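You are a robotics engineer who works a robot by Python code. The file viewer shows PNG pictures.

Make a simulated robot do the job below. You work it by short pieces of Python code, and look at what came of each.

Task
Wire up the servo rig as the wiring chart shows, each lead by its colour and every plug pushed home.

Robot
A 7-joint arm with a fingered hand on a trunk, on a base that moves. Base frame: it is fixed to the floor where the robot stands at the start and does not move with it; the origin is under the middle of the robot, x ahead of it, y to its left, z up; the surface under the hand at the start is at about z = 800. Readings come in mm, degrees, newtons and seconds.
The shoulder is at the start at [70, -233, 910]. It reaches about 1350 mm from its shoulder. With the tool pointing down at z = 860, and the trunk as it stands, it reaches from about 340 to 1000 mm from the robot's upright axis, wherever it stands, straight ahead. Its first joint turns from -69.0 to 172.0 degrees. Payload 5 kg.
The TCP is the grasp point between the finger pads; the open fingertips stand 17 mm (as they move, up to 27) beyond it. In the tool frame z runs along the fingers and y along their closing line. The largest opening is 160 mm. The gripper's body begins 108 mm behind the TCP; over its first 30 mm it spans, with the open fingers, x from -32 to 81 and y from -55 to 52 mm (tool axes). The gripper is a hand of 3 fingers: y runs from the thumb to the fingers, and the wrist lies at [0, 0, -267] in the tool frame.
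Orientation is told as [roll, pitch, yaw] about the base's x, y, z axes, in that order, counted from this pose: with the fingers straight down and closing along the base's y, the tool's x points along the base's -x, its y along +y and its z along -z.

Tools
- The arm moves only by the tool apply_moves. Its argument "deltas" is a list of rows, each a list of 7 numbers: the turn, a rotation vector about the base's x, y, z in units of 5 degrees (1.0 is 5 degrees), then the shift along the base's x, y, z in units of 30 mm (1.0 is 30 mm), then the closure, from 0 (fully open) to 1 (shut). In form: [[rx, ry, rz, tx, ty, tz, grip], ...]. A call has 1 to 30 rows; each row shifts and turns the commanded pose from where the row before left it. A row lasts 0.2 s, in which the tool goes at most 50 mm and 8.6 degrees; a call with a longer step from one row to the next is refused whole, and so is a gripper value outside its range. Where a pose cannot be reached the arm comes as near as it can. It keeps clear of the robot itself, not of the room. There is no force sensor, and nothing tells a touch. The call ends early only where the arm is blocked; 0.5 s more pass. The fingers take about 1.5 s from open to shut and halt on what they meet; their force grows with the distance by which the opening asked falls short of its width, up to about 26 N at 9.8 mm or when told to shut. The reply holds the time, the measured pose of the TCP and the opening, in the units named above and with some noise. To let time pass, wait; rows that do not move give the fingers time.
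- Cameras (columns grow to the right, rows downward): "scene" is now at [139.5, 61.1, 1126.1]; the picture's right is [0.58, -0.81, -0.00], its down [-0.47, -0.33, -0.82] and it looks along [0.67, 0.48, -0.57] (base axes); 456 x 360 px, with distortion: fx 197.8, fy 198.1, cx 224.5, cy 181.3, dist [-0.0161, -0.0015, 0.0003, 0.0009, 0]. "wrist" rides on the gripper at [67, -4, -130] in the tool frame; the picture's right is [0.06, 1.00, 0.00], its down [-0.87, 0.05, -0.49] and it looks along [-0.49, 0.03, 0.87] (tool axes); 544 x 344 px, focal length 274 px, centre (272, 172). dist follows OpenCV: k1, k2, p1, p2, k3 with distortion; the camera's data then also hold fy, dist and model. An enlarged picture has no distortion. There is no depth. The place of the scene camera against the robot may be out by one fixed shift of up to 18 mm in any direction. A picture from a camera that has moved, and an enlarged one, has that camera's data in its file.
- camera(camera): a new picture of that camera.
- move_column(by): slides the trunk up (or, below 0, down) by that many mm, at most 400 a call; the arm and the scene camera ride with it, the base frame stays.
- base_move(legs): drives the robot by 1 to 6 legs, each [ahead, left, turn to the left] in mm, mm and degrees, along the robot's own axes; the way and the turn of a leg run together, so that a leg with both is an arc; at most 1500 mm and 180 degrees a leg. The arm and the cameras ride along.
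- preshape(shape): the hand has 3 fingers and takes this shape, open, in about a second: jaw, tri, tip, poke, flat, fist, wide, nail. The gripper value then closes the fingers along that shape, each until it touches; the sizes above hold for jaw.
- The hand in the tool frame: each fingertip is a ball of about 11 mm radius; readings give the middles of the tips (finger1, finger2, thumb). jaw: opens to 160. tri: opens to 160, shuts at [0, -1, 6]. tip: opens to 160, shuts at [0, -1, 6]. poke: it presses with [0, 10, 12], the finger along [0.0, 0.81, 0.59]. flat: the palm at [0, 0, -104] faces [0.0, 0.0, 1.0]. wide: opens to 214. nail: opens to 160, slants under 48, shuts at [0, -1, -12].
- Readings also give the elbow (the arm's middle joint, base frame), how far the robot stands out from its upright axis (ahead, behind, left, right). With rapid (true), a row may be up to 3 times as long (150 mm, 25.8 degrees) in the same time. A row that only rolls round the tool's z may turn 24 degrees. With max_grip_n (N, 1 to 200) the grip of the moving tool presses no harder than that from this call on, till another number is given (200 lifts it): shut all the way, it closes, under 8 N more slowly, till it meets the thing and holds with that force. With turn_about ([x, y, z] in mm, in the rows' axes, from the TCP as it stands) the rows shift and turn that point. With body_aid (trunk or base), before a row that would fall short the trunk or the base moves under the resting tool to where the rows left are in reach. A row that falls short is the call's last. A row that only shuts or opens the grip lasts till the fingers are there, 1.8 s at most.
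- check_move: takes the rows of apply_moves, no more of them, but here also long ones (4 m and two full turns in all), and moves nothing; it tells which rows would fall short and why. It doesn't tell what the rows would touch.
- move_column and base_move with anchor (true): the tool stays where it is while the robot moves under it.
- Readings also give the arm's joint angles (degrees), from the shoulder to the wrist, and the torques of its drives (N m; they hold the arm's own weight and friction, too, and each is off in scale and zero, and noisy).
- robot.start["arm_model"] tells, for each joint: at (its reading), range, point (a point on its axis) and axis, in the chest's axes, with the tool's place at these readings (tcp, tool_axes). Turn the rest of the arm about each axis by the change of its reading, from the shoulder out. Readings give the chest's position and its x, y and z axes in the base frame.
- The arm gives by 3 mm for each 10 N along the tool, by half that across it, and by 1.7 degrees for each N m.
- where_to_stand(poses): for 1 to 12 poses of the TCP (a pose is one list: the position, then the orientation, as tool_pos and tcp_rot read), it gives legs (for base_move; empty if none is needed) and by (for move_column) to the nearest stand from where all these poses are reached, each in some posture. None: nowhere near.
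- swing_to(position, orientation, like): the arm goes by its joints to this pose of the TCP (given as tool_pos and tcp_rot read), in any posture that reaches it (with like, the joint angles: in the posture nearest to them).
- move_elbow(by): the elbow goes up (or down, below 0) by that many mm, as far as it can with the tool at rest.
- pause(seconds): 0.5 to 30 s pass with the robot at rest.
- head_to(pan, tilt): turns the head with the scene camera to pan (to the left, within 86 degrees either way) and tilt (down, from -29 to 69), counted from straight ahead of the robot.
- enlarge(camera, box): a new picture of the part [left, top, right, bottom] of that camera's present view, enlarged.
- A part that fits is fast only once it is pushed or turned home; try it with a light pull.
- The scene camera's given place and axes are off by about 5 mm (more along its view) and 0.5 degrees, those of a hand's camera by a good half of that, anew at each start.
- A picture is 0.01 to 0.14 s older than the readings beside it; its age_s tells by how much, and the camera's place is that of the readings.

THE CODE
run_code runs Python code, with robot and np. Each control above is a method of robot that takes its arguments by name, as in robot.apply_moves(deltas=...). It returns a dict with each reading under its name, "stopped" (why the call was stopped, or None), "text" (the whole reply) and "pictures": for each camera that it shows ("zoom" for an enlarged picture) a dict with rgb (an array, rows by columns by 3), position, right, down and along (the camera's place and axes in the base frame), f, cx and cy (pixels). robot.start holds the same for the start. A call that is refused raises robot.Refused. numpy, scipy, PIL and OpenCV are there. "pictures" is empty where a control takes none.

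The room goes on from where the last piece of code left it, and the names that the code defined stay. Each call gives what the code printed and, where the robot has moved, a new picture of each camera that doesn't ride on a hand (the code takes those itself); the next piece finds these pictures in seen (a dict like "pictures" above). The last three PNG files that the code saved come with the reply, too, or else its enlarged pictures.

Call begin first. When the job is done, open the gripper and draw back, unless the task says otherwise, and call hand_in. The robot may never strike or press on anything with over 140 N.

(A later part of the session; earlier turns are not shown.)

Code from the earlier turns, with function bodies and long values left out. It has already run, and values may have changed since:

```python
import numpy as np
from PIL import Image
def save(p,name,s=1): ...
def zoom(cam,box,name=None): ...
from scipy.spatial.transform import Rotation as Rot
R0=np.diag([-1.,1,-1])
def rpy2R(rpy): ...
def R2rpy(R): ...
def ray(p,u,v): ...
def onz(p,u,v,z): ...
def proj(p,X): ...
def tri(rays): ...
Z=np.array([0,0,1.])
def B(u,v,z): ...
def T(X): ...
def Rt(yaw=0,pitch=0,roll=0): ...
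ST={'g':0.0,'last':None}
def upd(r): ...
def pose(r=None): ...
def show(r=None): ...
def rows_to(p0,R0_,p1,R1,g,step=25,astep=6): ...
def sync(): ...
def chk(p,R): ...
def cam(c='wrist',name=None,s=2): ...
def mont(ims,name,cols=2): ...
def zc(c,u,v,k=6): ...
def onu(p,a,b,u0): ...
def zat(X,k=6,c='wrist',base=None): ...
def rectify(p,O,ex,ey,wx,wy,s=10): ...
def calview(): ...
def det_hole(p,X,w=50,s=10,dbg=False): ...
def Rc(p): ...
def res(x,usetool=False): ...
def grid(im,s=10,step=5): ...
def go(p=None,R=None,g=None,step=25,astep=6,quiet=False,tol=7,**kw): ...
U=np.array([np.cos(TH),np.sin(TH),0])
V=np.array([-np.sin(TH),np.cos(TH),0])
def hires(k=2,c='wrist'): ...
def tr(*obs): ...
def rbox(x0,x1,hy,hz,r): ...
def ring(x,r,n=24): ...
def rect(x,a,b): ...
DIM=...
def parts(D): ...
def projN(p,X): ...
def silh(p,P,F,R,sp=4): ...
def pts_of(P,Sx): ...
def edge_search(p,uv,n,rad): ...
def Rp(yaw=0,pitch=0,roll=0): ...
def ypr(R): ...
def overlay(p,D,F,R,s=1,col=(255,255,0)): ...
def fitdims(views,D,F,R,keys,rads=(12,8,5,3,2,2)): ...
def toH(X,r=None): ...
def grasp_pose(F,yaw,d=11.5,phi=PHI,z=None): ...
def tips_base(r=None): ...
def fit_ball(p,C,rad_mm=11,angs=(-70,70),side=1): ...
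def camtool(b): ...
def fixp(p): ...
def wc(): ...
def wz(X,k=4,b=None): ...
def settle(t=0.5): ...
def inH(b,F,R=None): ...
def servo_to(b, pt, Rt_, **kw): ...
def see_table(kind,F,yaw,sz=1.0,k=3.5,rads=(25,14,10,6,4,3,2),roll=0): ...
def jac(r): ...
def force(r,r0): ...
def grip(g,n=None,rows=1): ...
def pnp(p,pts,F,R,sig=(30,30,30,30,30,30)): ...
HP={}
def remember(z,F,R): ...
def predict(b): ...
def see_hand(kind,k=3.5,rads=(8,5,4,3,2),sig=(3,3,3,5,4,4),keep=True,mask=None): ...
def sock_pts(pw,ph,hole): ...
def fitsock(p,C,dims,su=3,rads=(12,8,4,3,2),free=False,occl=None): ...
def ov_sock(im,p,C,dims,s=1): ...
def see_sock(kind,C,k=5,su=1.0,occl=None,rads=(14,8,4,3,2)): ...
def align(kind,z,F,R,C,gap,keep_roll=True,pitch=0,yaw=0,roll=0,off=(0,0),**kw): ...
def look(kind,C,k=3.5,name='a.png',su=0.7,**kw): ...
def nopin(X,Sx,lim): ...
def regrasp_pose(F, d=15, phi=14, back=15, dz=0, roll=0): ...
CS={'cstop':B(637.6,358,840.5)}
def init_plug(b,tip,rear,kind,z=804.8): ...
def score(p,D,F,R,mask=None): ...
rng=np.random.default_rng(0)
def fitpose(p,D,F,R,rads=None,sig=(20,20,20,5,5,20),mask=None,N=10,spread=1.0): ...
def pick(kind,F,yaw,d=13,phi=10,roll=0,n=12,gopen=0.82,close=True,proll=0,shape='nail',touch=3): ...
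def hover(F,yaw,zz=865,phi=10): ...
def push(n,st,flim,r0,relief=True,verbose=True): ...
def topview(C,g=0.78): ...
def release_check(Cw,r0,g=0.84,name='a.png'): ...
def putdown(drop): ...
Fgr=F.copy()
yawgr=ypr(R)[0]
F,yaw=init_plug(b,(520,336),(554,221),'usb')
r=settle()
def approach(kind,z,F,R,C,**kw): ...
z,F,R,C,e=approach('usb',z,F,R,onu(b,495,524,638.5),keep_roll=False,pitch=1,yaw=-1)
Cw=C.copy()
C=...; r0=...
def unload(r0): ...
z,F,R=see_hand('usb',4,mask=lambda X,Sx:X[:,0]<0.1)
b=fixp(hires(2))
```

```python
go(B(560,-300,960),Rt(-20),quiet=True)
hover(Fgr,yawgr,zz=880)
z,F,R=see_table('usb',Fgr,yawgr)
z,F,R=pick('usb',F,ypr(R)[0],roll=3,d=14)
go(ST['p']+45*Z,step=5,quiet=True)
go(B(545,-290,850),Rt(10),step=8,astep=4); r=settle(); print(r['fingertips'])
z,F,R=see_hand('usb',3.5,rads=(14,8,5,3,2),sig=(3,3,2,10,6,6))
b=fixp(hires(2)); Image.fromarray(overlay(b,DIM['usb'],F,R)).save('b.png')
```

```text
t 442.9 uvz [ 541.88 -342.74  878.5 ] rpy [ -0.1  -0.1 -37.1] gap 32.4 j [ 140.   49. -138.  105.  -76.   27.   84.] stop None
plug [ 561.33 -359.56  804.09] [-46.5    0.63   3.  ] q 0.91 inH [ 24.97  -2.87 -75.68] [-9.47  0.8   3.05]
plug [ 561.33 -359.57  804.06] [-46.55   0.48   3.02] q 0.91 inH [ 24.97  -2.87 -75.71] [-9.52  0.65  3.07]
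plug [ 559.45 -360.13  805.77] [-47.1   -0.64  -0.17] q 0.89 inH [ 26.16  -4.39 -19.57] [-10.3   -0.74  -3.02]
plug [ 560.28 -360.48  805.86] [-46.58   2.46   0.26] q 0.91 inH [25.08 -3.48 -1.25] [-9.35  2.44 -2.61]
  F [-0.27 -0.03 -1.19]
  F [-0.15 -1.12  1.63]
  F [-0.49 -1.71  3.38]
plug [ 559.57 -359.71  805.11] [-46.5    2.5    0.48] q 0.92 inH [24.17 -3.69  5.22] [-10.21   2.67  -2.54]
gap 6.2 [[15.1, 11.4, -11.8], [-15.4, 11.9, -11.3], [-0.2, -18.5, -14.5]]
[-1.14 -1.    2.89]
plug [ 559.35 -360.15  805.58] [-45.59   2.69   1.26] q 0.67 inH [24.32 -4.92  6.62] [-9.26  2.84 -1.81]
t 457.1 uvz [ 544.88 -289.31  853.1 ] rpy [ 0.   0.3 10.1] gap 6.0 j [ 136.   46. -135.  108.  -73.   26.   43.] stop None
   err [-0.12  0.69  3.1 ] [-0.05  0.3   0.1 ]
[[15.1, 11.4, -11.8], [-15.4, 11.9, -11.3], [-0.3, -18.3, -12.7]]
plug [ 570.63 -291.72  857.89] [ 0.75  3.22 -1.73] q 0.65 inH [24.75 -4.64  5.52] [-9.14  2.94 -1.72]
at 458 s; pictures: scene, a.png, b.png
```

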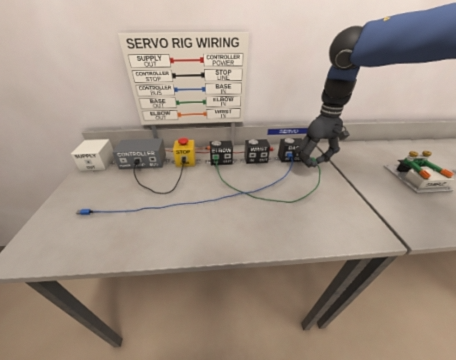

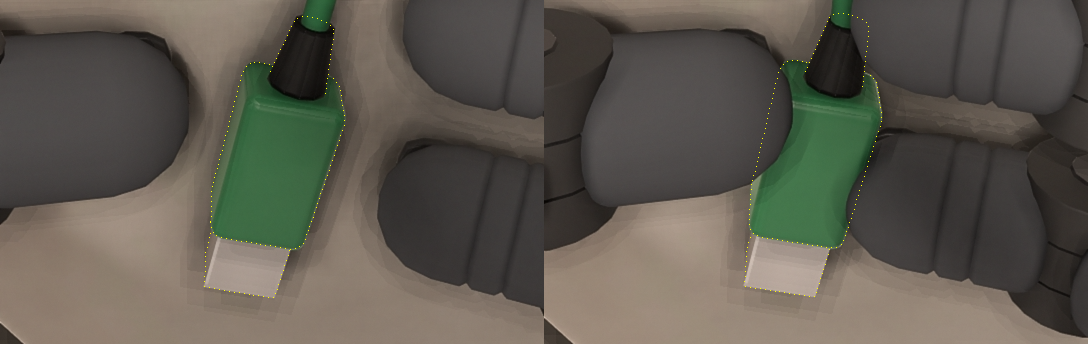

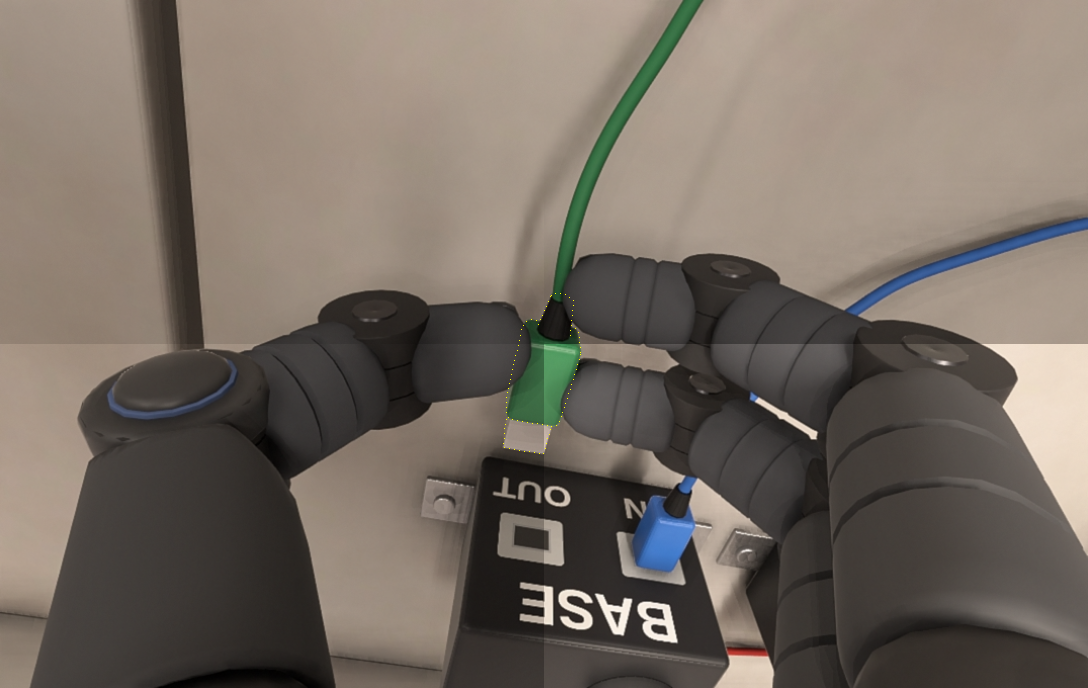

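```python
def hand_pts(r,shape='nail'):
    P=[];sph=rng.normal(size=(400,3));sph/=np.linalg.norm(sph,axis=1)[:,None]
    for i,t in enumerate(r['fingertips']):
        c=np.array([-t[0],t[1],-t[2]]);c[0]=(-15,15,0)[i];s_=1 if i<2 else -1
        if shape=='nail': j1=c+([0,24,6.6] if i<2 else [0,-24.6,5.7]); j2=j1+([0,22,35] if i<2 else [0,-20.5,34.5]);j3=np.array([c[0],s_*40,105])
        else: j1=c+([0,19,14] if i<2 else [0,-13,21]); j2=j1+([0,15.5,38] if i<2 else [0,-25,33]);j3=np.array([c[0],s_*40,105])
        rr=10.5 if i<2 else 11.5;hw=13 if i<2 else 15
        for a,b_ in ((c,j1),(j1,j2),(j2,j3)):
            for u_ in np.linspace(0,1,8): P.append(a+(b_-a)*u_+sph*rr)
        an=np.linspace(0,2*np.pi,30)
        for j,rj in ((j1,10 if i<2 else 11),(j2,11.5 if i<2 else 12.5)):
            for x_ in np.linspace(-hw,hw,7): P.append(j+np.c_[np.full(30,x_),rj*np.cos(an),rj*np.sin(an)])
    return np.vstack(P)
def clear(P,depth,ypr_,nb,ml=12.7,box=(-100,100)):
    Rpl=Rot.from_euler('xyz',ypr_[::-1],degrees=True).as_matrix()
    Q=((P-HP['F'])@HP['R']-[ml,0,0])@Rpl.T+[depth,0,0]
    d=np.abs(Q-[-13,nb,0])-[10.85,5.35,4.2]; body=(np.linalg.norm(np.maximum(d,0),axis=1)+np.minimum(d.max(1),0)-2.15).min()
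    m=(Q[:,0]<-26)&(Q[:,0]>-36); cone=(np.hypot(Q[m,1]-nb,Q[m,2])-(4.4+(Q[m,0]+26)*.15)).min() if m.any() else 99
    m=(Q[:,2]<37)&(Q[:,1]>box[0])&(Q[:,1]<box[1]); return np.round([body,cone,-Q[m,0].max()],1)
P=hand_pts(ST['last'])
for yp in [(0,2.5,0),(0,2.5,3),(0,5.5,3),(0,7.5,3),(0,2.5,5),(0,5.5,5),(3,5.5,3)]:
    print(yp,[clear(P,d_,np.array(yp),46,box=(-22,68)) for d_ in (0,6,12.7)])
```

```text
(0, 2.5, 0) [array([-2.2,  1.6, 14.4]), array([-2.5,  1.9,  8.4]), array([-2.5,  3.3,  1.7])]
(0, 2.5, 3) [array([-0.1,  3.5, 14.3]), array([-0.3,  4.2,  8.3]), array([-0.3,  5.1,  1.6])]
(0, 5.5, 3) [array([ 0.8,  4.7, 13.4]), array([0.8, 5.8, 7.4]), array([0.8, 6.9, 0.7])]
(0, 7.5, 3) [array([ 1.3,  5.5, 12.7]), array([1.3, 6.7, 6.7]), array([1.3, 8.1, 0. ])]
(0, 2.5, 5) [array([ 1.3,  4.9, 14.3]), array([1. , 5.6, 8.3]), array([1. , 6.4, 1.6])]
(0, 5.5, 5) [array([ 2.2,  6.1, 13.3]), array([2.2, 7.1, 7.3]), array([2.2, 8.2, 0.6])]
(3, 5.5, 3) [array([ 0.9,  5.5, 14.9]), array([0.9, 6.2, 8.9]), array([0.9, 7.2, 2.2])]
at 458 s; pictures: none, as the robot has not moved
```

```python
C=onu(b,531,539,638.5); zs,C=see_sock('usb',C,su=10)
align('usb',z,F,R,C,5,keep_roll=False,pitch=5,roll=4,off=(0,10),quiet=True); r0=settle()
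go(ST['p']-10*Z,step=3,quiet=True); r=settle(); print(force(r,r0))
z,F,R,C=look('usb',C,su=10,k=4); e=T(F+R[:,0]*12.7-C)
s=zat(C,6,'scene'); save(s,'b.png',2)
```

```text
sock [ 639.06 -276.66  840.67] q 0.85
[-0.28 -0.12  1.12]
plug [ 621.52 -275.28  841.73] [-0.54  5.34  3.5 ] q 0.63 inH [24.25 -4.91  5.68] [-9.56  3.39 -2.23]
sock [ 639.6  -275.04  839.9 ] q 0.58 | tip-sock [-5.43 -0.36  0.64] F-sock [-18.07  -0.24   1.83]
at 462 s; pictures: scene, a.png, b.png
```

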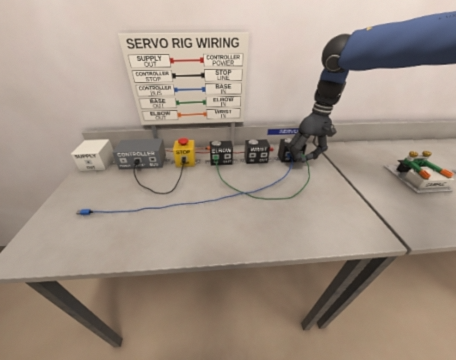

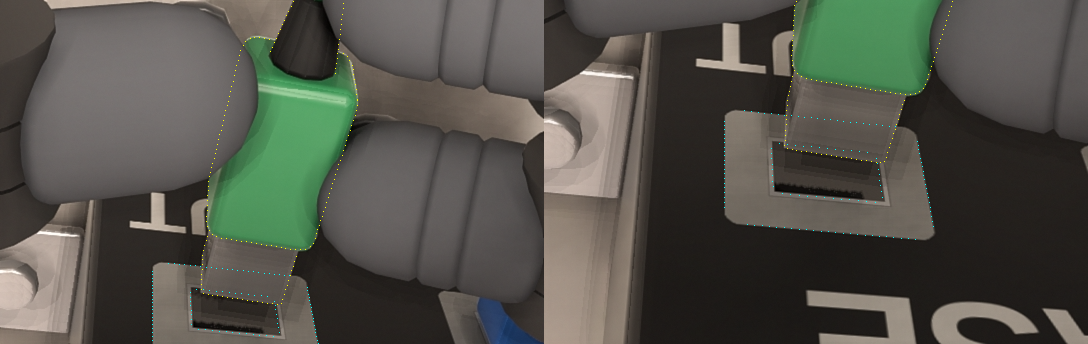

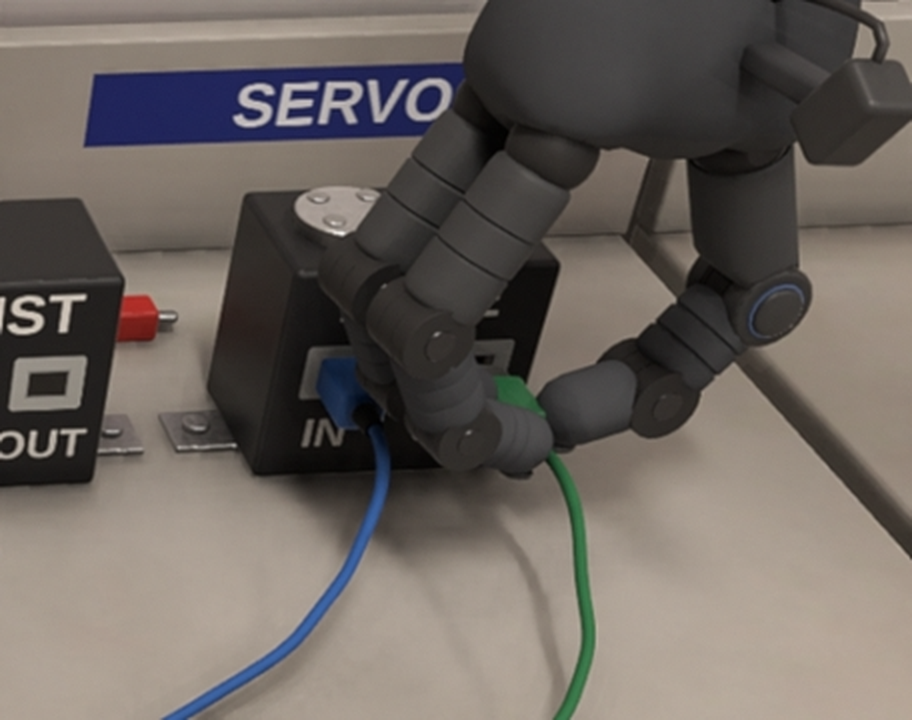

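```python
Cw=C.copy()
go(ST['p']+B(-e[0]-2,-e[1],-e[2]+0.1),quiet=True); r=settle(); print(force(r,r0),T(camtool(wc())[0]))
hit=push(6,1.5,8,r0)
z,F,R,C=look('usb',Cw,su=1,k=4,mask=lambda X,Sx:X[:,0]<3,name='a.png')
```

```text
[-1.07 -0.2   1.39] [ 598.91 -273.35  837.75]
  F [-0.49  0.85  1.45] tcp [ 601.17 -273.12  836.49] 5.0
  F [-1.43  0.39  1.42] tcp [ 602.45 -274.23  837.48] 5.0
  F [-6.49  0.32  2.98] tcp [ 602.97 -273.92  837.05] 5.0
  F [-7.46  0.3   2.2 ] tcp [ 603.14 -274.02  837.1 ] 5.0
  F [-9.65  0.39  1.6 ] tcp [ 604.55 -273.59  837.45] 5.0
plug [ 629.19 -274.71  841.76] [0.7  3.94 2.29] q 0.43 inH [24.11 -4.35  5.14] [-8.34  2.25 -3.45]
sock [ 638.78 -274.57  840.51] q 0.55 | tip-sock [3.08 0.02 0.38] F-sock [-9.59 -0.13  1.25]
at 468 s; pictures: scene, a.png
```

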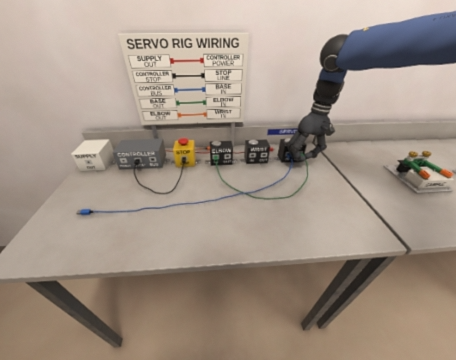

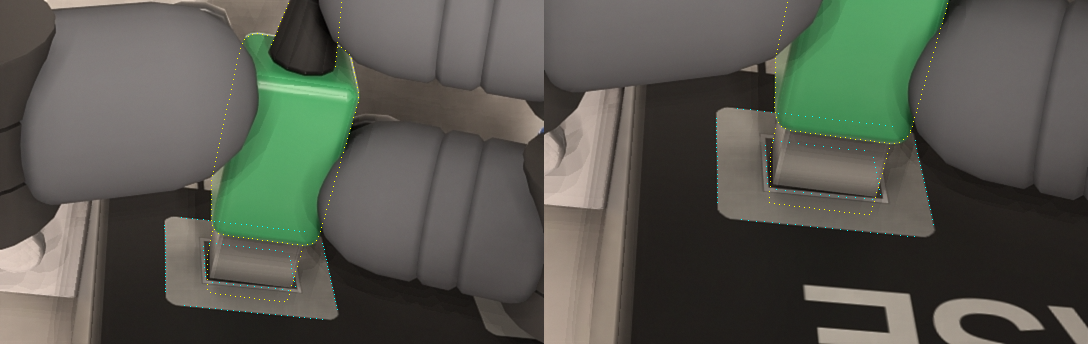

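```python
def turn_about(X,rv,z):
    p,_=camtool(z);Q=Rot.from_rotvec(rv,degrees=True).as_matrix()
    return go(ST['p']+X+Q@(p-X)-p,Q@ST['R'],quiet=True,tol=25,step=3,astep=2)
turn_about(F,-1.5*U,z); r=settle(); print(force(r,r0))
grip(1.0,18,2)
hit=push(4,1.0,13,r0)
z,F,R,C=look('usb',Cw,su=1,k=4,mask=lambda X,Sx:X[:,0]<3,name='a.png')
```

```text
[-8.33  0.03  2.62]
gap 4.5 [[15.1, 10.1, -11.9], [-15.3, 11.7, -10.6], [-0.3, -18.3, -12.7]]
  F [-9.55 -1.05  1.42] tcp [ 605.12 -273.61  837.47] 4.6
  F [-9.11  0.89  1.25] tcp [ 607.1  -274.39  837.98] 4.6
  F [-11.32  -0.04   2.03] tcp [ 607.48 -274.31  838.06] 4.6
  F [-12.84  -0.77   1.53] tcp [ 607.53 -274.23  838.06] 4.6
plug [ 632.11 -274.98  841.87] [1.43 4.87 0.78] q 0.41 inH [24.11 -4.04  4.66] [-7.43  3.08 -3.82]
sock [ 639.2  -274.88  840.39] q 0.38 | tip-sock [5.55 0.22 0.4 ] F-sock [-7.1  -0.1   1.48]
at 473 s; pictures: scene, a.png
```

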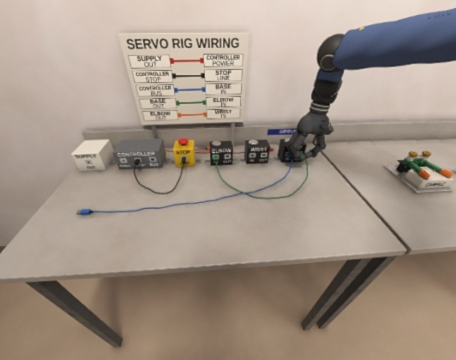

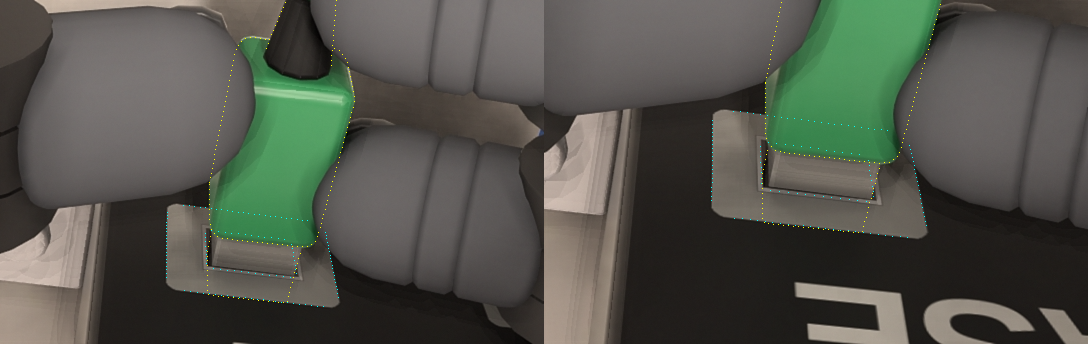

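```python
go(ST['p']+B(0,0.3,-0.5),quiet=True,tol=25)
hit=push(7,1.1,19,r0,relief=False)
z,F,R,C=look('usb',Cw,su=1,k=4,mask=lambda X,Sx:X[:,0]<0.1,name='a.png')
```

```text
F [-17.03  -1.66   4.28] tcp [ 608.97 -273.05  838.27] 4.6
  F [-18.04  -2.93   2.72] tcp [ 608.59 -274.98  837.47] 4.7
  F [-19.5   -3.46   2.52] tcp [ 609.7  -274.1   837.45] 4.7
plug [ 633.72 -275.02  841.31] [1.36 4.36 0.46] q 0.37 inH [23.54 -4.13  4.67] [-7.46  2.67 -4.11]
sock [ 639.45 -274.98  839.94] q 0.34 | tip-sock [6.93 0.26 0.41] F-sock [-5.73 -0.04  1.37]
at 476 s; pictures: scene, a.png
```

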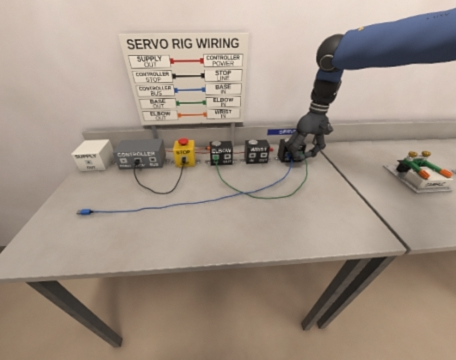

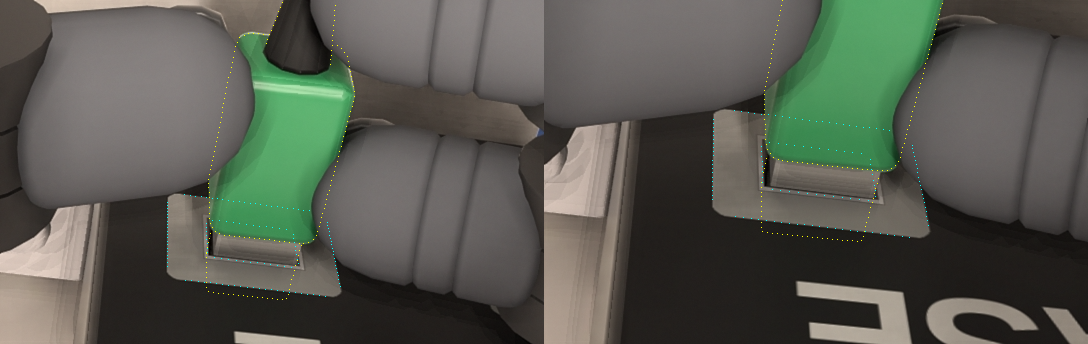

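```python
unload(r0); grip(0.88,8); go(ST['p']+B(0,0,2),quiet=True,tol=25); grip(0.86); sync()
go(ST['p']+B(0,0,20),step=5,quiet=True); go(ST['p']+B(-25,0,50),step=15,quiet=True)
upd(robot.preshape(shape='jaw')); grip(0.845,200); sync()
Fp=Cw-5.7*U
def hand_clear(Fp,pg,Rg,nb,box,gap=None,shape='jaw'):
    r=dict(ST['last'])
    if gap is not None: r['fingertips']=[[15,gap/2+11,6],[-15,gap/2+11,6],[0,-gap/2-11.5,5]]
    P=hand_pts(r,shape); Q=(P@(Rg@R0).T+pg-Fp)@Rp(); out=[]
    for sh_ in (T(Fp-Cw)[0],0):
        Q2=Q+[sh_,0,0]; d=np.abs(Q2-[-13,nb,0])-[13,7.5,6.37]; body=(np.linalg.norm(np.maximum(d,0),axis=1)+np.minimum(d.max(1),0)).min()
        m=(Q2[:,2]<37)&(Q2[:,1]>box[0])&(Q2[:,1]<box[1]); out.append((round(body,1),round(-Q2[m,0].max(),1)))
    return out
for ro,dz in ((5,2),(8,1),(10,1),(12,0)):
    pg,Rg=regrasp_pose(Fp,15,14,12,dz,ro); print(ro,dz,hand_clear(Fp,pg,Rg,46,(-22,68),24),hand_clear(Fp,pg,Rg,46,(-22,68),10))
pg,Rg=regrasp_pose(Fp,15,14,12,1,9)
b=wc(); servo_to(b,pg+25*Z,Rg,step=10); settle()
b=wc(); remember(b,Fp,Rp(0,1,0))
z,F,R,C=look('usb',Cw,su=1,k=4,mask=lambda X,Sx:X[:,0]<0.1,rads=(20,12,8,5,3,2),sig=(3,3,2,2,2,3))
```

```text
unloaded [-1.99 -1.65  0.32]
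gap 20.6 [[14.7, 20.7, -11.7], [-15.0, 21.0, -11.9], [0.1, -21.8, -12.2]]
gap 21.6 [[14.7, 20.7, -11.7], [-14.5, 21.9, -11.3], [0.6, -23.8, -13.1]]
gap 26.9 [[14.8, 23.6, 6.1], [-15.7, 22.7, 6.0], [-0.2, -24.1, 3.9]]
5 2 [(np.float64(-2.1), np.float64(11.4)), (np.float64(-2.2), np.float64(5.7))] [(np.float64(1.1), np.float64(9.7)), (np.float64(0.9), np.float64(4.0))]
8 1 [(np.float64(-1.2), np.float64(11.4)), (np.float64(-1.4), np.float64(5.7))] [(np.float64(1.9), np.float64(9.7)), (np.float64(1.7), np.float64(4.0))]
10 1 [(np.float64(-0.8), np.float64(11.4)), (np.float64(-0.8), np.float64(5.7))] [(np.float64(2.9), np.float64(9.7)), (np.float64(2.9), np.float64(4.0))]
12 0 [(np.float64(-0.5), np.float64(11.4)), (np.float64(-0.5), np.float64(5.7))] [(np.float64(3.1), np.float64(9.8)), (np.float64(3.1), np.float64(4.1))]
t 490.8 uvz [ 608.04 -275.95  867.2 ] rpy [  6.2 -13.6  12.4] gap 25.5 j [ 132.   53. -127.  106.  -66.   19.   40.] stop None
   err [ 0.45  0.6  -1.05] [ 0.04 -0.01 -0.  ]
plug [ 632.03 -275.58  842.51] [ 0.92  3.6  -0.4 ] q 0.73 inH [ 18.54  -6.81 -28.9 ] [-13.55  15.69  -9.32]
sock [ 638.97 -275.27  840.26] q 0.21 | tip-sock [ 5.74 -0.11  1.46] F-sock [-6.93 -0.32  2.25]
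at 491 s; pictures: scene, a.png
```

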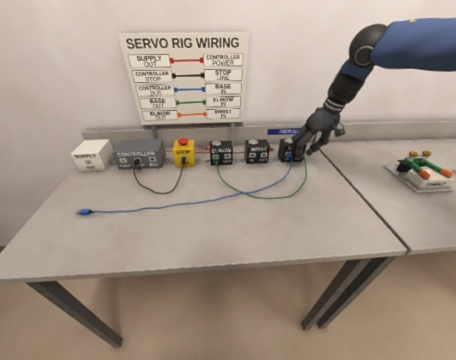

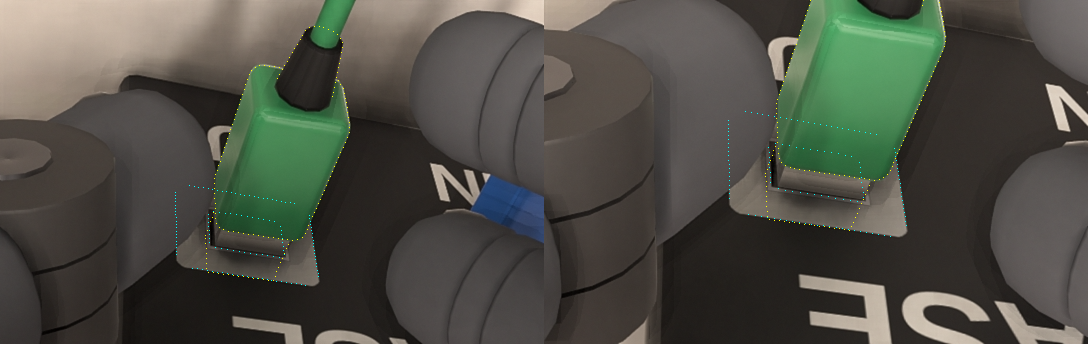

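```python
Fp=Cw-6.0*U+0.6*Z
Fq=C-6.0*U+0.6*Z   # in this picture's frame
pg,Rg=regrasp_pose(Fq,15,14,12,2,9)
grip(0.865)
servo_to(z,pg+9*Z-1*V,Rg,step=5,quiet=True); r0=settle()
for i in range(3):
    go(ST['p']-3*Z,quiet=True); r=settle(); f_=force(r,r0); print(f_)
    if f_[2]>3: break
b=wc(); remember(b,F,R)
z,F,R=see_hand('usb',4,mask=lambda X,Sx:X[:,0]<0.1,rads=(20,12,8,5,3,2),sig=(3,3,2,2,2,3))
p_,R_=camtool(z); print([T(p_+R_@np.array(t)-F) for t in ST['last']['fingertips']])
s=zat(C,6,'scene'); mont([overlay(z,DIM['usb'],F,R),s],'a.png')
```

```text
gap 21.3 [[15.4, 22.1, 5.8], [-14.5, 21.1, 5.8], [0.5, -22.4, 5.0]]
[-0.42  0.04  0.35]
[-0.22  0.1   0.24]
[-0.48 -0.14  0.39]
plug [ 633.57 -275.35  843.85] [1.1  3.61 0.17] q 0.76 inH [ 22.85  -3.23 -10.5 ] [-13.53  15.68  -8.8 ]
[array([-42.86,  15.89,  -2.92]), array([-14.68,  21.04,   5.08]), array([-18.08, -24.79,  -3.07])]
at 497 s; pictures: scene, a.png
```

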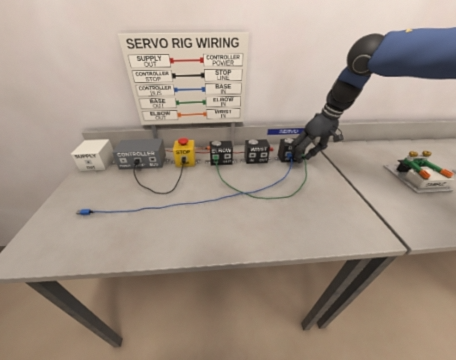

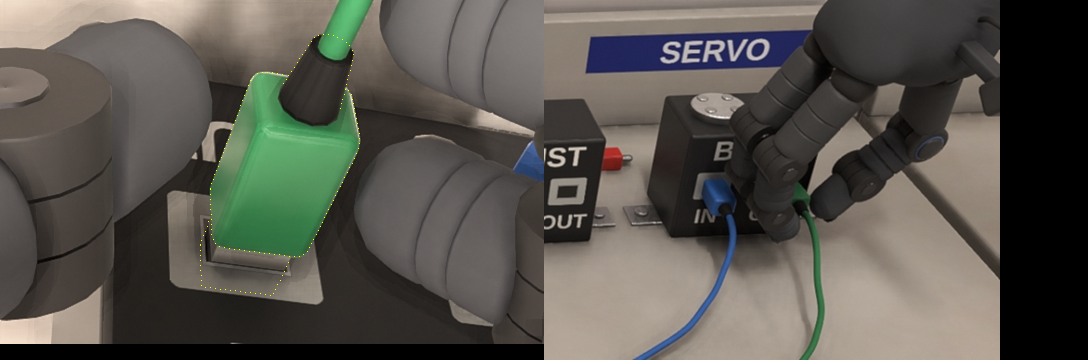

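```python
go(ST['p']+B(-0.5,0.8,0),quiet=True); r0=settle()
r=grip(1.0,16,4); print(force(r,r0))
hit=push(12,1.3,21,r0)
z,F,R=see_hand('usb',4,mask=lambda X,Sx:X[:,0]<0.1,rads=(14,8,5,3,2)); print(T(F-Cw))
mont([overlay(z,DIM['usb'],F,R,2)],'b.png',1)
```

```text
gap 6.0 [[14.7, 11.8, 6.6], [-14.9, 12.1, 5.3], [-0.3, -16.1, 5.4]]
[-0.42 -0.79 -1.26]
  F [-4.37 -0.73 -1.4 ] tcp [ 608.85 -278.41  846.97] 6.0
  F [-8.18 -0.75 -1.05] tcp [ 609.07 -278.72  846.89] 6.0
  F [-11.56  -2.33  -0.65] tcp [ 609.35 -278.11  846.19] 6.0
  F [-15.93  -2.48  -0.48] tcp [ 609.3  -278.94  846.91] 6.1
  F [-17.52  -2.51  -0.55] tcp [ 610.92 -279.79  846.39] 6.1
  F [-13.26  -2.82  -1.97] tcp [ 612.92 -278.5   846.89] 6.1
  F [-14.57  -1.65  -0.36] tcp [ 612.29 -279.45  845.64] 6.1
  F [-14.64  -0.38  -1.09] tcp [ 614.45 -280.82  847.37] 6.1
  F [-18.54   0.16  -2.07] tcp [ 614.09 -279.46  846.08] 6.1
  F [-21.93   0.11  -1.53] tcp [ 615.32 -280.06  847.46] 6.1
plug [ 637.98 -275.89  843.54] [2.78 3.52 1.64] q 0.52 inH [21.49 -1.79 -9.02] [-11.85  15.58  -6.86]
[-1.61 -0.85  3.64]
at 509 s; pictures: scene, b.png
```

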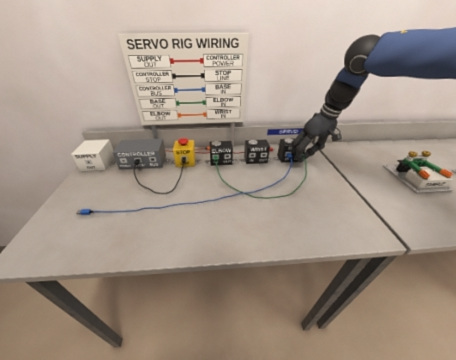

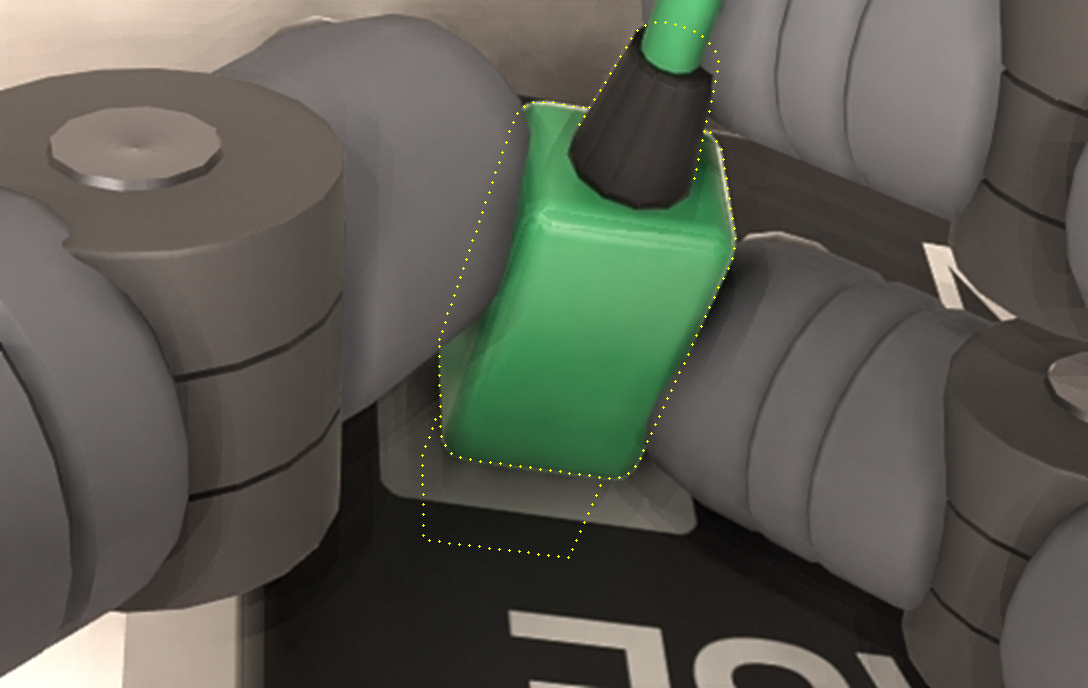

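```python
grip(1.0,22,2); go(ST['p']+B(0,0.4,-0.5),quiet=True,tol=25)
hit=push(3,1.0,26,r0,relief=False)
CS['bout']=Cw
unload(r0); grip(0.87,8); sync()
go(ST['p']+B(0,-1,15),step=4,quiet=True); go(ST['p']+B(-6,0,40),step=10,quiet=True)
Cm=(CS['bout']+CS['bin'])/2+1.0*U
topview(Cm); b=wc(); z1=wz(CS['bout']-5*U,6,b); z2=wz(CS['bin']-5*U,6,b); print(T(b['position']))
mont([z1,z2],'a.png')
```

```text
gap 6.2 [[15.1, 13.6, 7.9], [-14.0, 14.5, 5.6], [0.1, -13.3, 4.8]]
  F [-23.74  -1.66  -0.64] tcp [ 616.65 -279.74  846.19] 6.0
  F [-23.43  -2.     0.06] tcp [ 616.72 -279.73  846.03] 5.9
  F [-26.43  -1.79  -0.19] tcp [ 617.04 -279.82  845.89] 5.9
unloaded [-3.55 -3.7  -1.87]
gap 22.2 [[14.4, 22.3, 6.8], [-14.7, 20.2, 5.7], [0.7, -22.9, 5.7]]
[ 634.88 -253.53 1069.2 ]
at 523 s; pictures: scene, a.png
```

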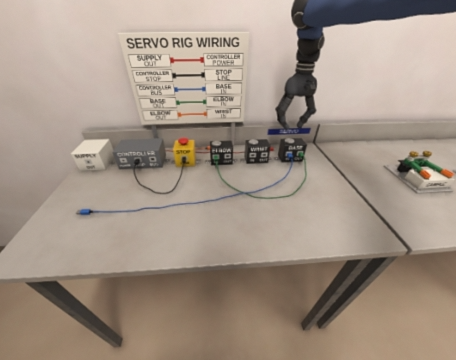

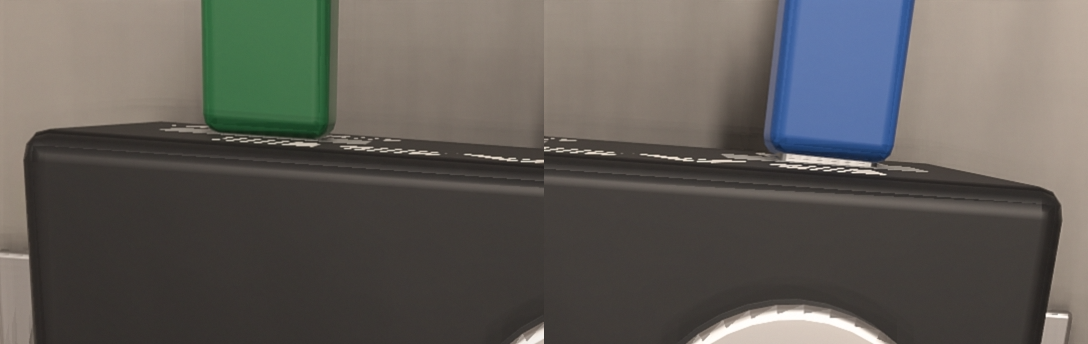

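```python
def gapview(C,du=-5,h=62):
    p=C+B(66.6+du,7,h+(0 if ST['last']['shape']=='jaw' else -10)); go(p,Rt(),quiet=True); settle()
    b=wc(); z=wz(C-3*U,6,b); print('cam',T(z['position']-C))
    return grid(rectify(z,C+4*Z,V,U,30,16,18),18,1)[:,:,:], rectify(z,C+4*Z,V,U,30,16,18)
a1=gapview(CS['bin'],h=80); a2=gapview(CS['bout'],h=80)
mont([a1[1],a2[1],a1[0],a2[0]],'a.png')
```

```text
cam [ -5.86  -1.32 207.75]
cam [ -4.59  -1.   210.8 ]
at 526 s; pictures: scene, a.png
```

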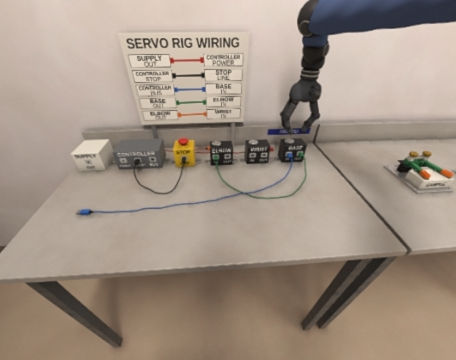

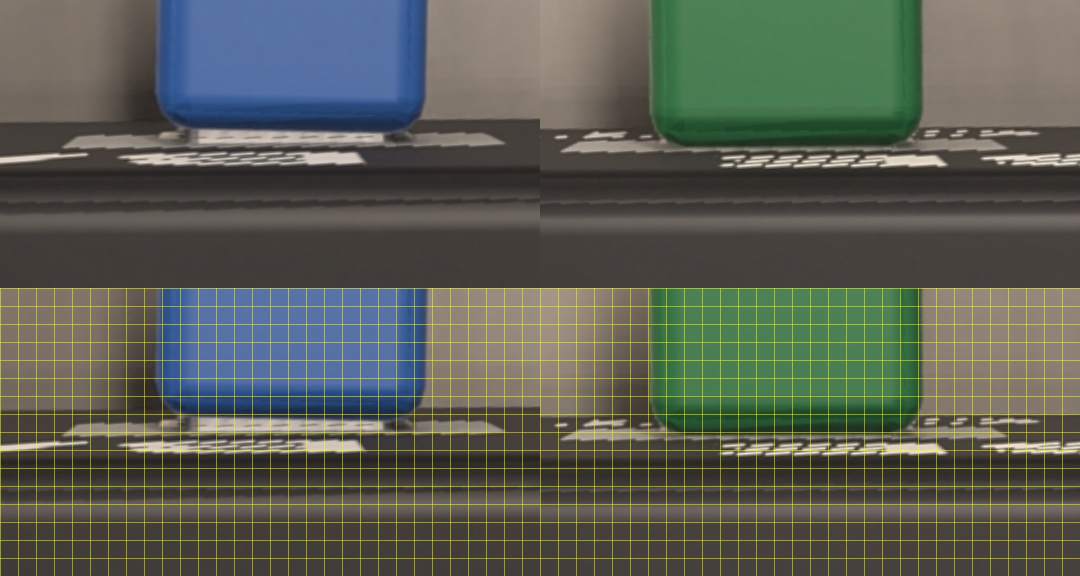

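```python
Cw=CS['bin']; Fp=Cw-0.7*U
for ro,dz in ((0,1),(-3,1),(-5,1)):
    pg,Rg=regrasp_pose(Fp,15,14,15,dz,ro); print(ro,dz,hand_clear(Fp,pg,Rg,-46,(-68,22),22),hand_clear(Fp,pg,Rg,-46,(-68,22),8))
pg,Rg=regrasp_pose(Fp,15,14,15,1,-3)
go(B(600,-229,940),g=0.85,quiet=True); b=wc(); servo_to(b,pg+28*Z,Rg,step=10); settle()
b=wc(); remember(b,Fp,Rp(0,1,0))
z,F,R,C=look('usb',Cw,su=1,k=4,mask=lambda X,Sx:X[:,0]<0.1,rads=(20,12,8,5,3,2),sig=(3,3,1,2,2,3))
```

```text
0 1 [(np.float64(-0.9), np.float64(5.0)), (np.float64(-0.9), np.float64(4.3))] [(np.float64(3.9), np.float64(4.4)), (np.float64(3.9), np.float64(3.7))]
-3 1 [(np.float64(-0.2), np.float64(5.0)), (np.float64(-0.2), np.float64(4.3))] [(np.float64(5.2), np.float64(4.5)), (np.float64(5.2), np.float64(3.8))]
-5 1 [(np.float64(0.4), np.float64(5.0)), (np.float64(0.4), np.float64(4.3))] [(np.float64(5.9), np.float64(4.4)), (np.float64(5.9), np.float64(3.7))]
t 528.7 uvz [ 610.19 -230.99  872.2 ] rpy [ -6.6 -13.8  14.9] gap 22.9 j [ 134.   43. -130.  110.  -68.   12.   48.] stop None
   err [-0.41  1.52 -0.37] [ 0.04  0.19 -0.07]
plug [ 637.3  -229.57  840.71] [-1.37 -1.92 -0.8 ] q 0.76 inH [ 19.25  -0.35 -37.85] [-15.24  13.16   1.82]
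sock [ 638.28 -229.83  840.31] q 0.4 | tip-sock [11.71 -0.04  0.83] F-sock [-0.98  0.27  0.4 ]
at 529 s; pictures: scene, a.png
```

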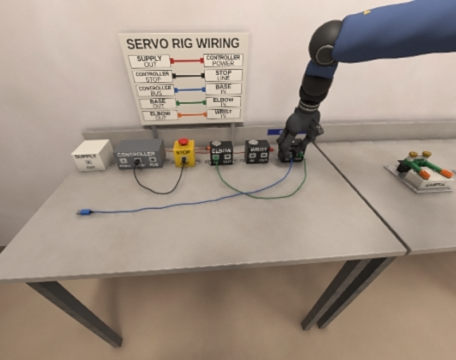

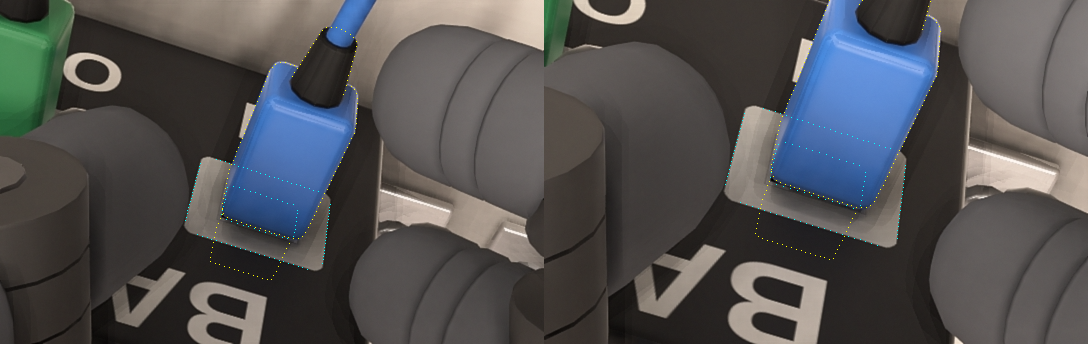

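```python
def lower_grip(z,Fq,pg,Rg,off=np.zeros(3),g=0.87):
    grip(g)
    servo_to(z,pg+9*Z+off,Rg,step=5,quiet=True); r0=settle()
    for i in range(3):
        go(ST['p']-3*Z,quiet=True); r=settle(); f_=force(r,r0); print(f_)
        if f_[2]>3: break
    b=wc(); remember(b,Fq,Rp())
    return r
pg,Rg=regrasp_pose(F,15.5,14,15,1.5,-3)
lower_grip(z,F,pg,Rg,off=0.7*V)
z,F,R=see_hand('usb',4,mask=lambda X,Sx:X[:,0]<0.1,rads=(20,12,8,5,3,2),sig=(3,3,1,2,2,3))
p_,R_=camtool(z); tp=[T(p_+R_@np.array(t)-F) for t in ST['last']['fingertips']]; print(tp)
go(ST['p']-V*(tp[1][1]+tp[2][1]+1)/2,quiet=True); r0=settle()
r=grip(1.0,22,4); print(force(r,r0))
hit=push(10,1.2,25,r0)
z,F,R=see_hand('usb',4,mask=lambda X,Sx:X[:,0]<0.1,rads=(14,8,5,3,2)); mont([overlay(z,DIM['usb'],F,R,2)],'b.png',1)
unload(r0); grip(0.87,8); sync()
go(ST['p']+B(0,0.5,15),step=4,quiet=True); go(ST['p']+B(-6,0,70),step=10,quiet=True)
a1=gapview(CS['bin'],h=80); a2=gapview(CS['bout'],h=80)
go(ST['p']+20*Z,quiet=True); a3=gapview(CS['ein'],h=90); a4=gapview(CS['line'],h=110); a5=gapview(CS['cstop'],h=110)
mont([a1[1],a2[1],a3[1],a4[1],a5[1]],'a.png',3)
```

```text
gap 20.3 [[16.0, 22.4, 6.8], [-14.1, 22.2, 6.9], [-0.6, -20.7, 4.8]]
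[-0.31  0.04  0.77]
[-0.12  0.   -0.05]
[0.18 0.4  0.27]
plug [ 637.1  -228.97  842.15] [-1.36 -1.71  0.05] q 0.74 inH [ 25.39  -4.28 -10.15] [-15.68  13.35   2.91]
[array([-44.87,  13.64, -10.16]), array([-17.13,  21.66,  -2.76]), array([-20.71, -21.97,   1.24])]
gap 5.0 [[14.3, 8.8, 6.0], [-15.2, 12.6, 6.8], [1.0, -15.7, 5.3]]
[-0.85 -1.12  0.21]
  F [-6.05 -0.87 -0.01] tcp [ 609.89 -231.48  845.6 ] 5.3
  F [-10.42  -1.89  -0.87] tcp [ 611.26 -232.45  845.83] 5.3
  F [-14.83  -0.43   1.54] tcp [ 611.66 -232.72  845.33] 5.2
  F [-15.38  -1.65   0.23] tcp [ 612.44 -230.8   843.77] 5.2
  F [-17.87  -0.7    0.73] tcp [ 610.7  -231.85  844.06] 4.8
  F [-22.82  -1.31   0.3 ] tcp [ 613.34 -232.76  843.93] 4.9
  F [-25.99  -1.72   1.16] tcp [ 613.67 -232.83  843.76] 5.0
plug [ 639.07 -230.14  841.04] [ 0.79  1.29 -0.2 ] q 0.56 inH [23.89 -3.09 -8.89] [-13.25  15.89   3.38]
unloaded [-1.96 -1.05 -0.71]
gap 22.8 [[14.5, 21.4, 6.7], [-15.5, 21.6, 6.3], [0.8, -22.4, 3.8]]
cam [ -3.41   0.7  209.05]
cam [ -4.66   1.02 208.09]
cam [ -5.84   0.87 218.94]
cam [ -6.95   0.83 241.39]
STOPPED None time: 563.7
tool_pos: [545.8, 565.7, 952.1]
tcp_rot: [0.0, -0.3, 18.5]
finger_gap: 20.6
shape: jaw
fingertips: [[14.5, 21.4, 6.7], [-15.5, 21.6, 6.3], [0.3, -21.6, 4.9]]
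joint angles: [124.9, -21.2, -132.8, 46.9, -71.1, 60.4, 66.2]
joint torques: [51.56, 20.56, 4.31, -14.07, 0.07, 0.06, -0.03]
elbow ...  [110.0, 0.0]
trunk travel left (down, up): [-420.0, 520.0]
robot x, y, heading: [-193.6, 24.4, 19.0]
stands out: [941.0, 280.0, 373.0, 323.0]
chest position: [-192.3, 24.8, 1028.8]
chest axes: [[0.9456, 0.3254, -0.005], [-0.3254, 0.9456, -0.0001], [0.0047, 0.0017, 1.0]]
head pan, tilt: [-5.0, 38.1]
Traceback (most recent call last):
  File "code78", line 21, in <module>
    go(ST['p']+20*Z,quiet=True); a3=gapview(CS['ein'],h=90); a4=gapview(CS['line'],h=110); a5=gapview(CS['cstop'],h=110)
                                                                                              ~~~~~~~^^^^^^^^^^^^^^^^^^^
  File "code76", line 3, in gapview
    p=C+B(66.6+du,7,h+(0 if ST['last']['shape']=='jaw' else -10)); go(p,Rt(),quiet=True); settle()
                                                                   ~~^^^^^^^^^^^^^^^^^^^
  File "code15", line 9, in go
    print('STOPPED',r['stopped'],r['text'][:300],'...',r['text'][-300:]); ST['p'],ST['R']=pose(r); raise RuntimeError('stopped')
                                                                                                   ^^^^^^^^^^^^^^^^^^^^^^^^^^^^^
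RuntimeError: stopped
at 564 s; pictures: scene, b.png
```

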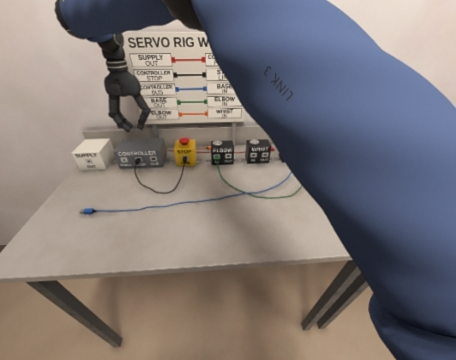

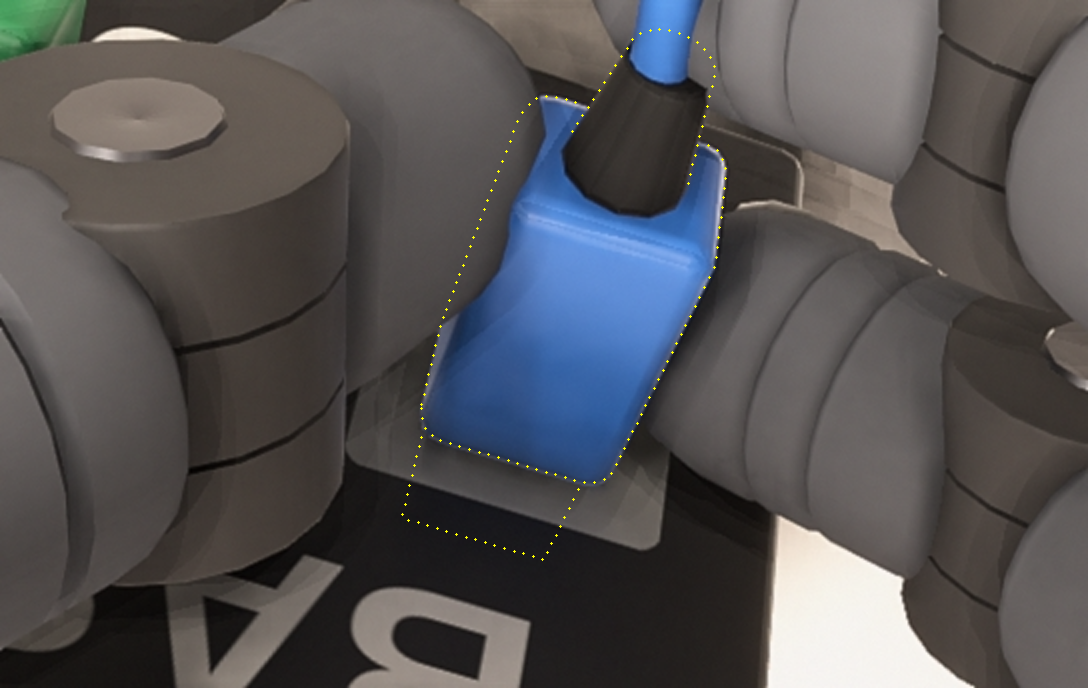

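```python
mont([a1[1],a2[1],a3[1],a4[1]],'a.png',2)
sync(); go(B(520,100,980),Rt(),step=30)
```

```text
t 567.5 uvz [519.92 100.52 978.9 ] rpy [ 0.  -0.1 -0.2] gap 20.6 j [ 135.   17. -114.  102.  -71.   39.   83.] stop None
   err [-0.08  0.52 -1.1 ] [-0.  -0.1 -0.2]
at 567 s; pictures: scene, a.png
```

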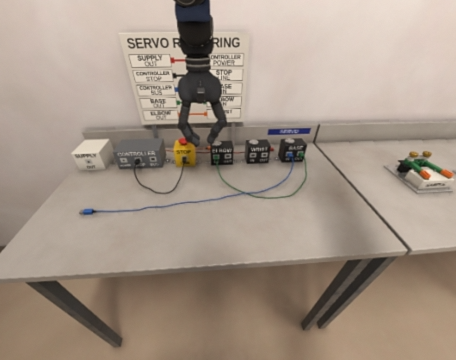

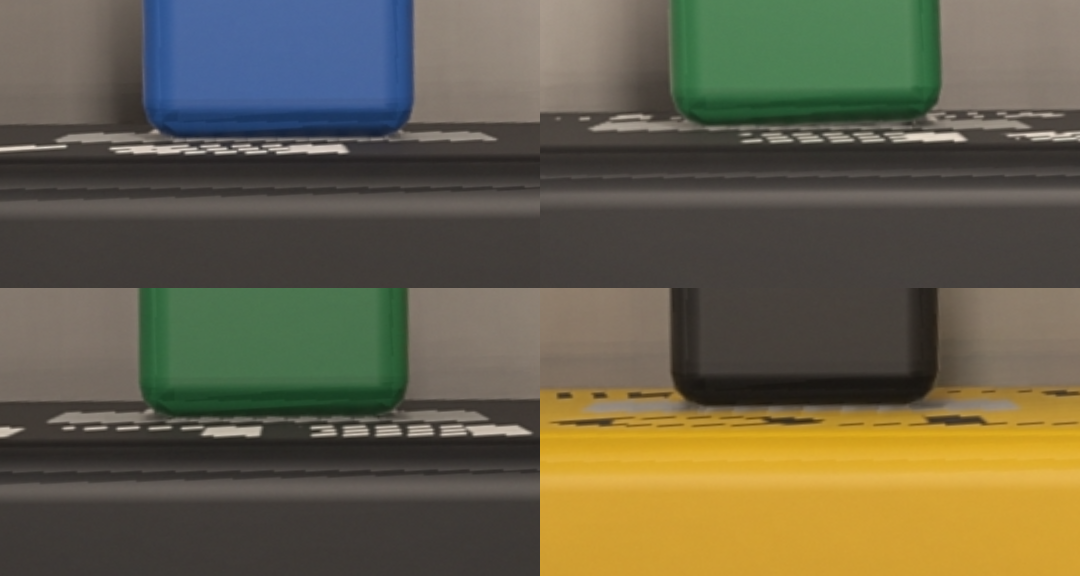

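```python
go(B(560,-150,1000),Rt(),step=35,quiet=True)
r=upd(robot.base_move(legs=[[90,0,0]])); print(r['stopped'],r['robot x, y, heading']); sync(); show()
upd(robot.preshape(shape='nail')); grip(0.7,200); sync()
go(B(738,-178,980),Rt(),quiet=True); go(B(738,-178,900),Rt(),step=15); settle()
print(chk(B(735,-178,800),Rt())); print(chk(B(720,-178,1340),Rt()))
b=fixp(hires(2)); save(b,'a.png')
z=wz(B(740,-185,805),5); save(z,'b.png',2)
```

```text
None [-111.9, 56.3, 18.9]
t 571.5 uvz [ 651.41 -151.17  995.8 ] rpy [ 0.   0.  -0.2] gap 20.6 j [ 141.   33. -128.  102.  -77.   39.   60.] stop None
gap 48.5 [[15.4, 33.8, -12.0], [-15.6, 34.2, -12.3], [-0.5, -35.8, -13.0]]
t 578.7 uvz [ 737.09 -177.79  900.4 ] rpy [-0.2  0.1 -0.3] gap 48.5 j [ 132.   31. -131.   93.  -72.   33.   55.] stop None
   err [-0.91  0.21  0.4 ] [-0.2  0.1 -0.3]
every row is in reach
fingertips at the last pose, as now bent (base frame): [[728.0, 93.0, 811.0], [756.0, 102.0, 811.0], [764.0, 31.0, 812.0]]
would fall short: row 3 (row 3: joint 3, 5 at its end (1 is at the shoulder); short by 149.0 mm and 1.0 degrees; the last pose is in reach with the trunk moved by 150.0 mm; with body_aid the robot looks for a place from which the rows are in reach)
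fingertips at the last pose, as now bent (base frame): [[713.0, 88.0, 1351.0], [742.0, 98.0, 1351.0], [750.0, 26.0, 1352.0]]
at 579 s; pictures: scene, a.png, b.png
```

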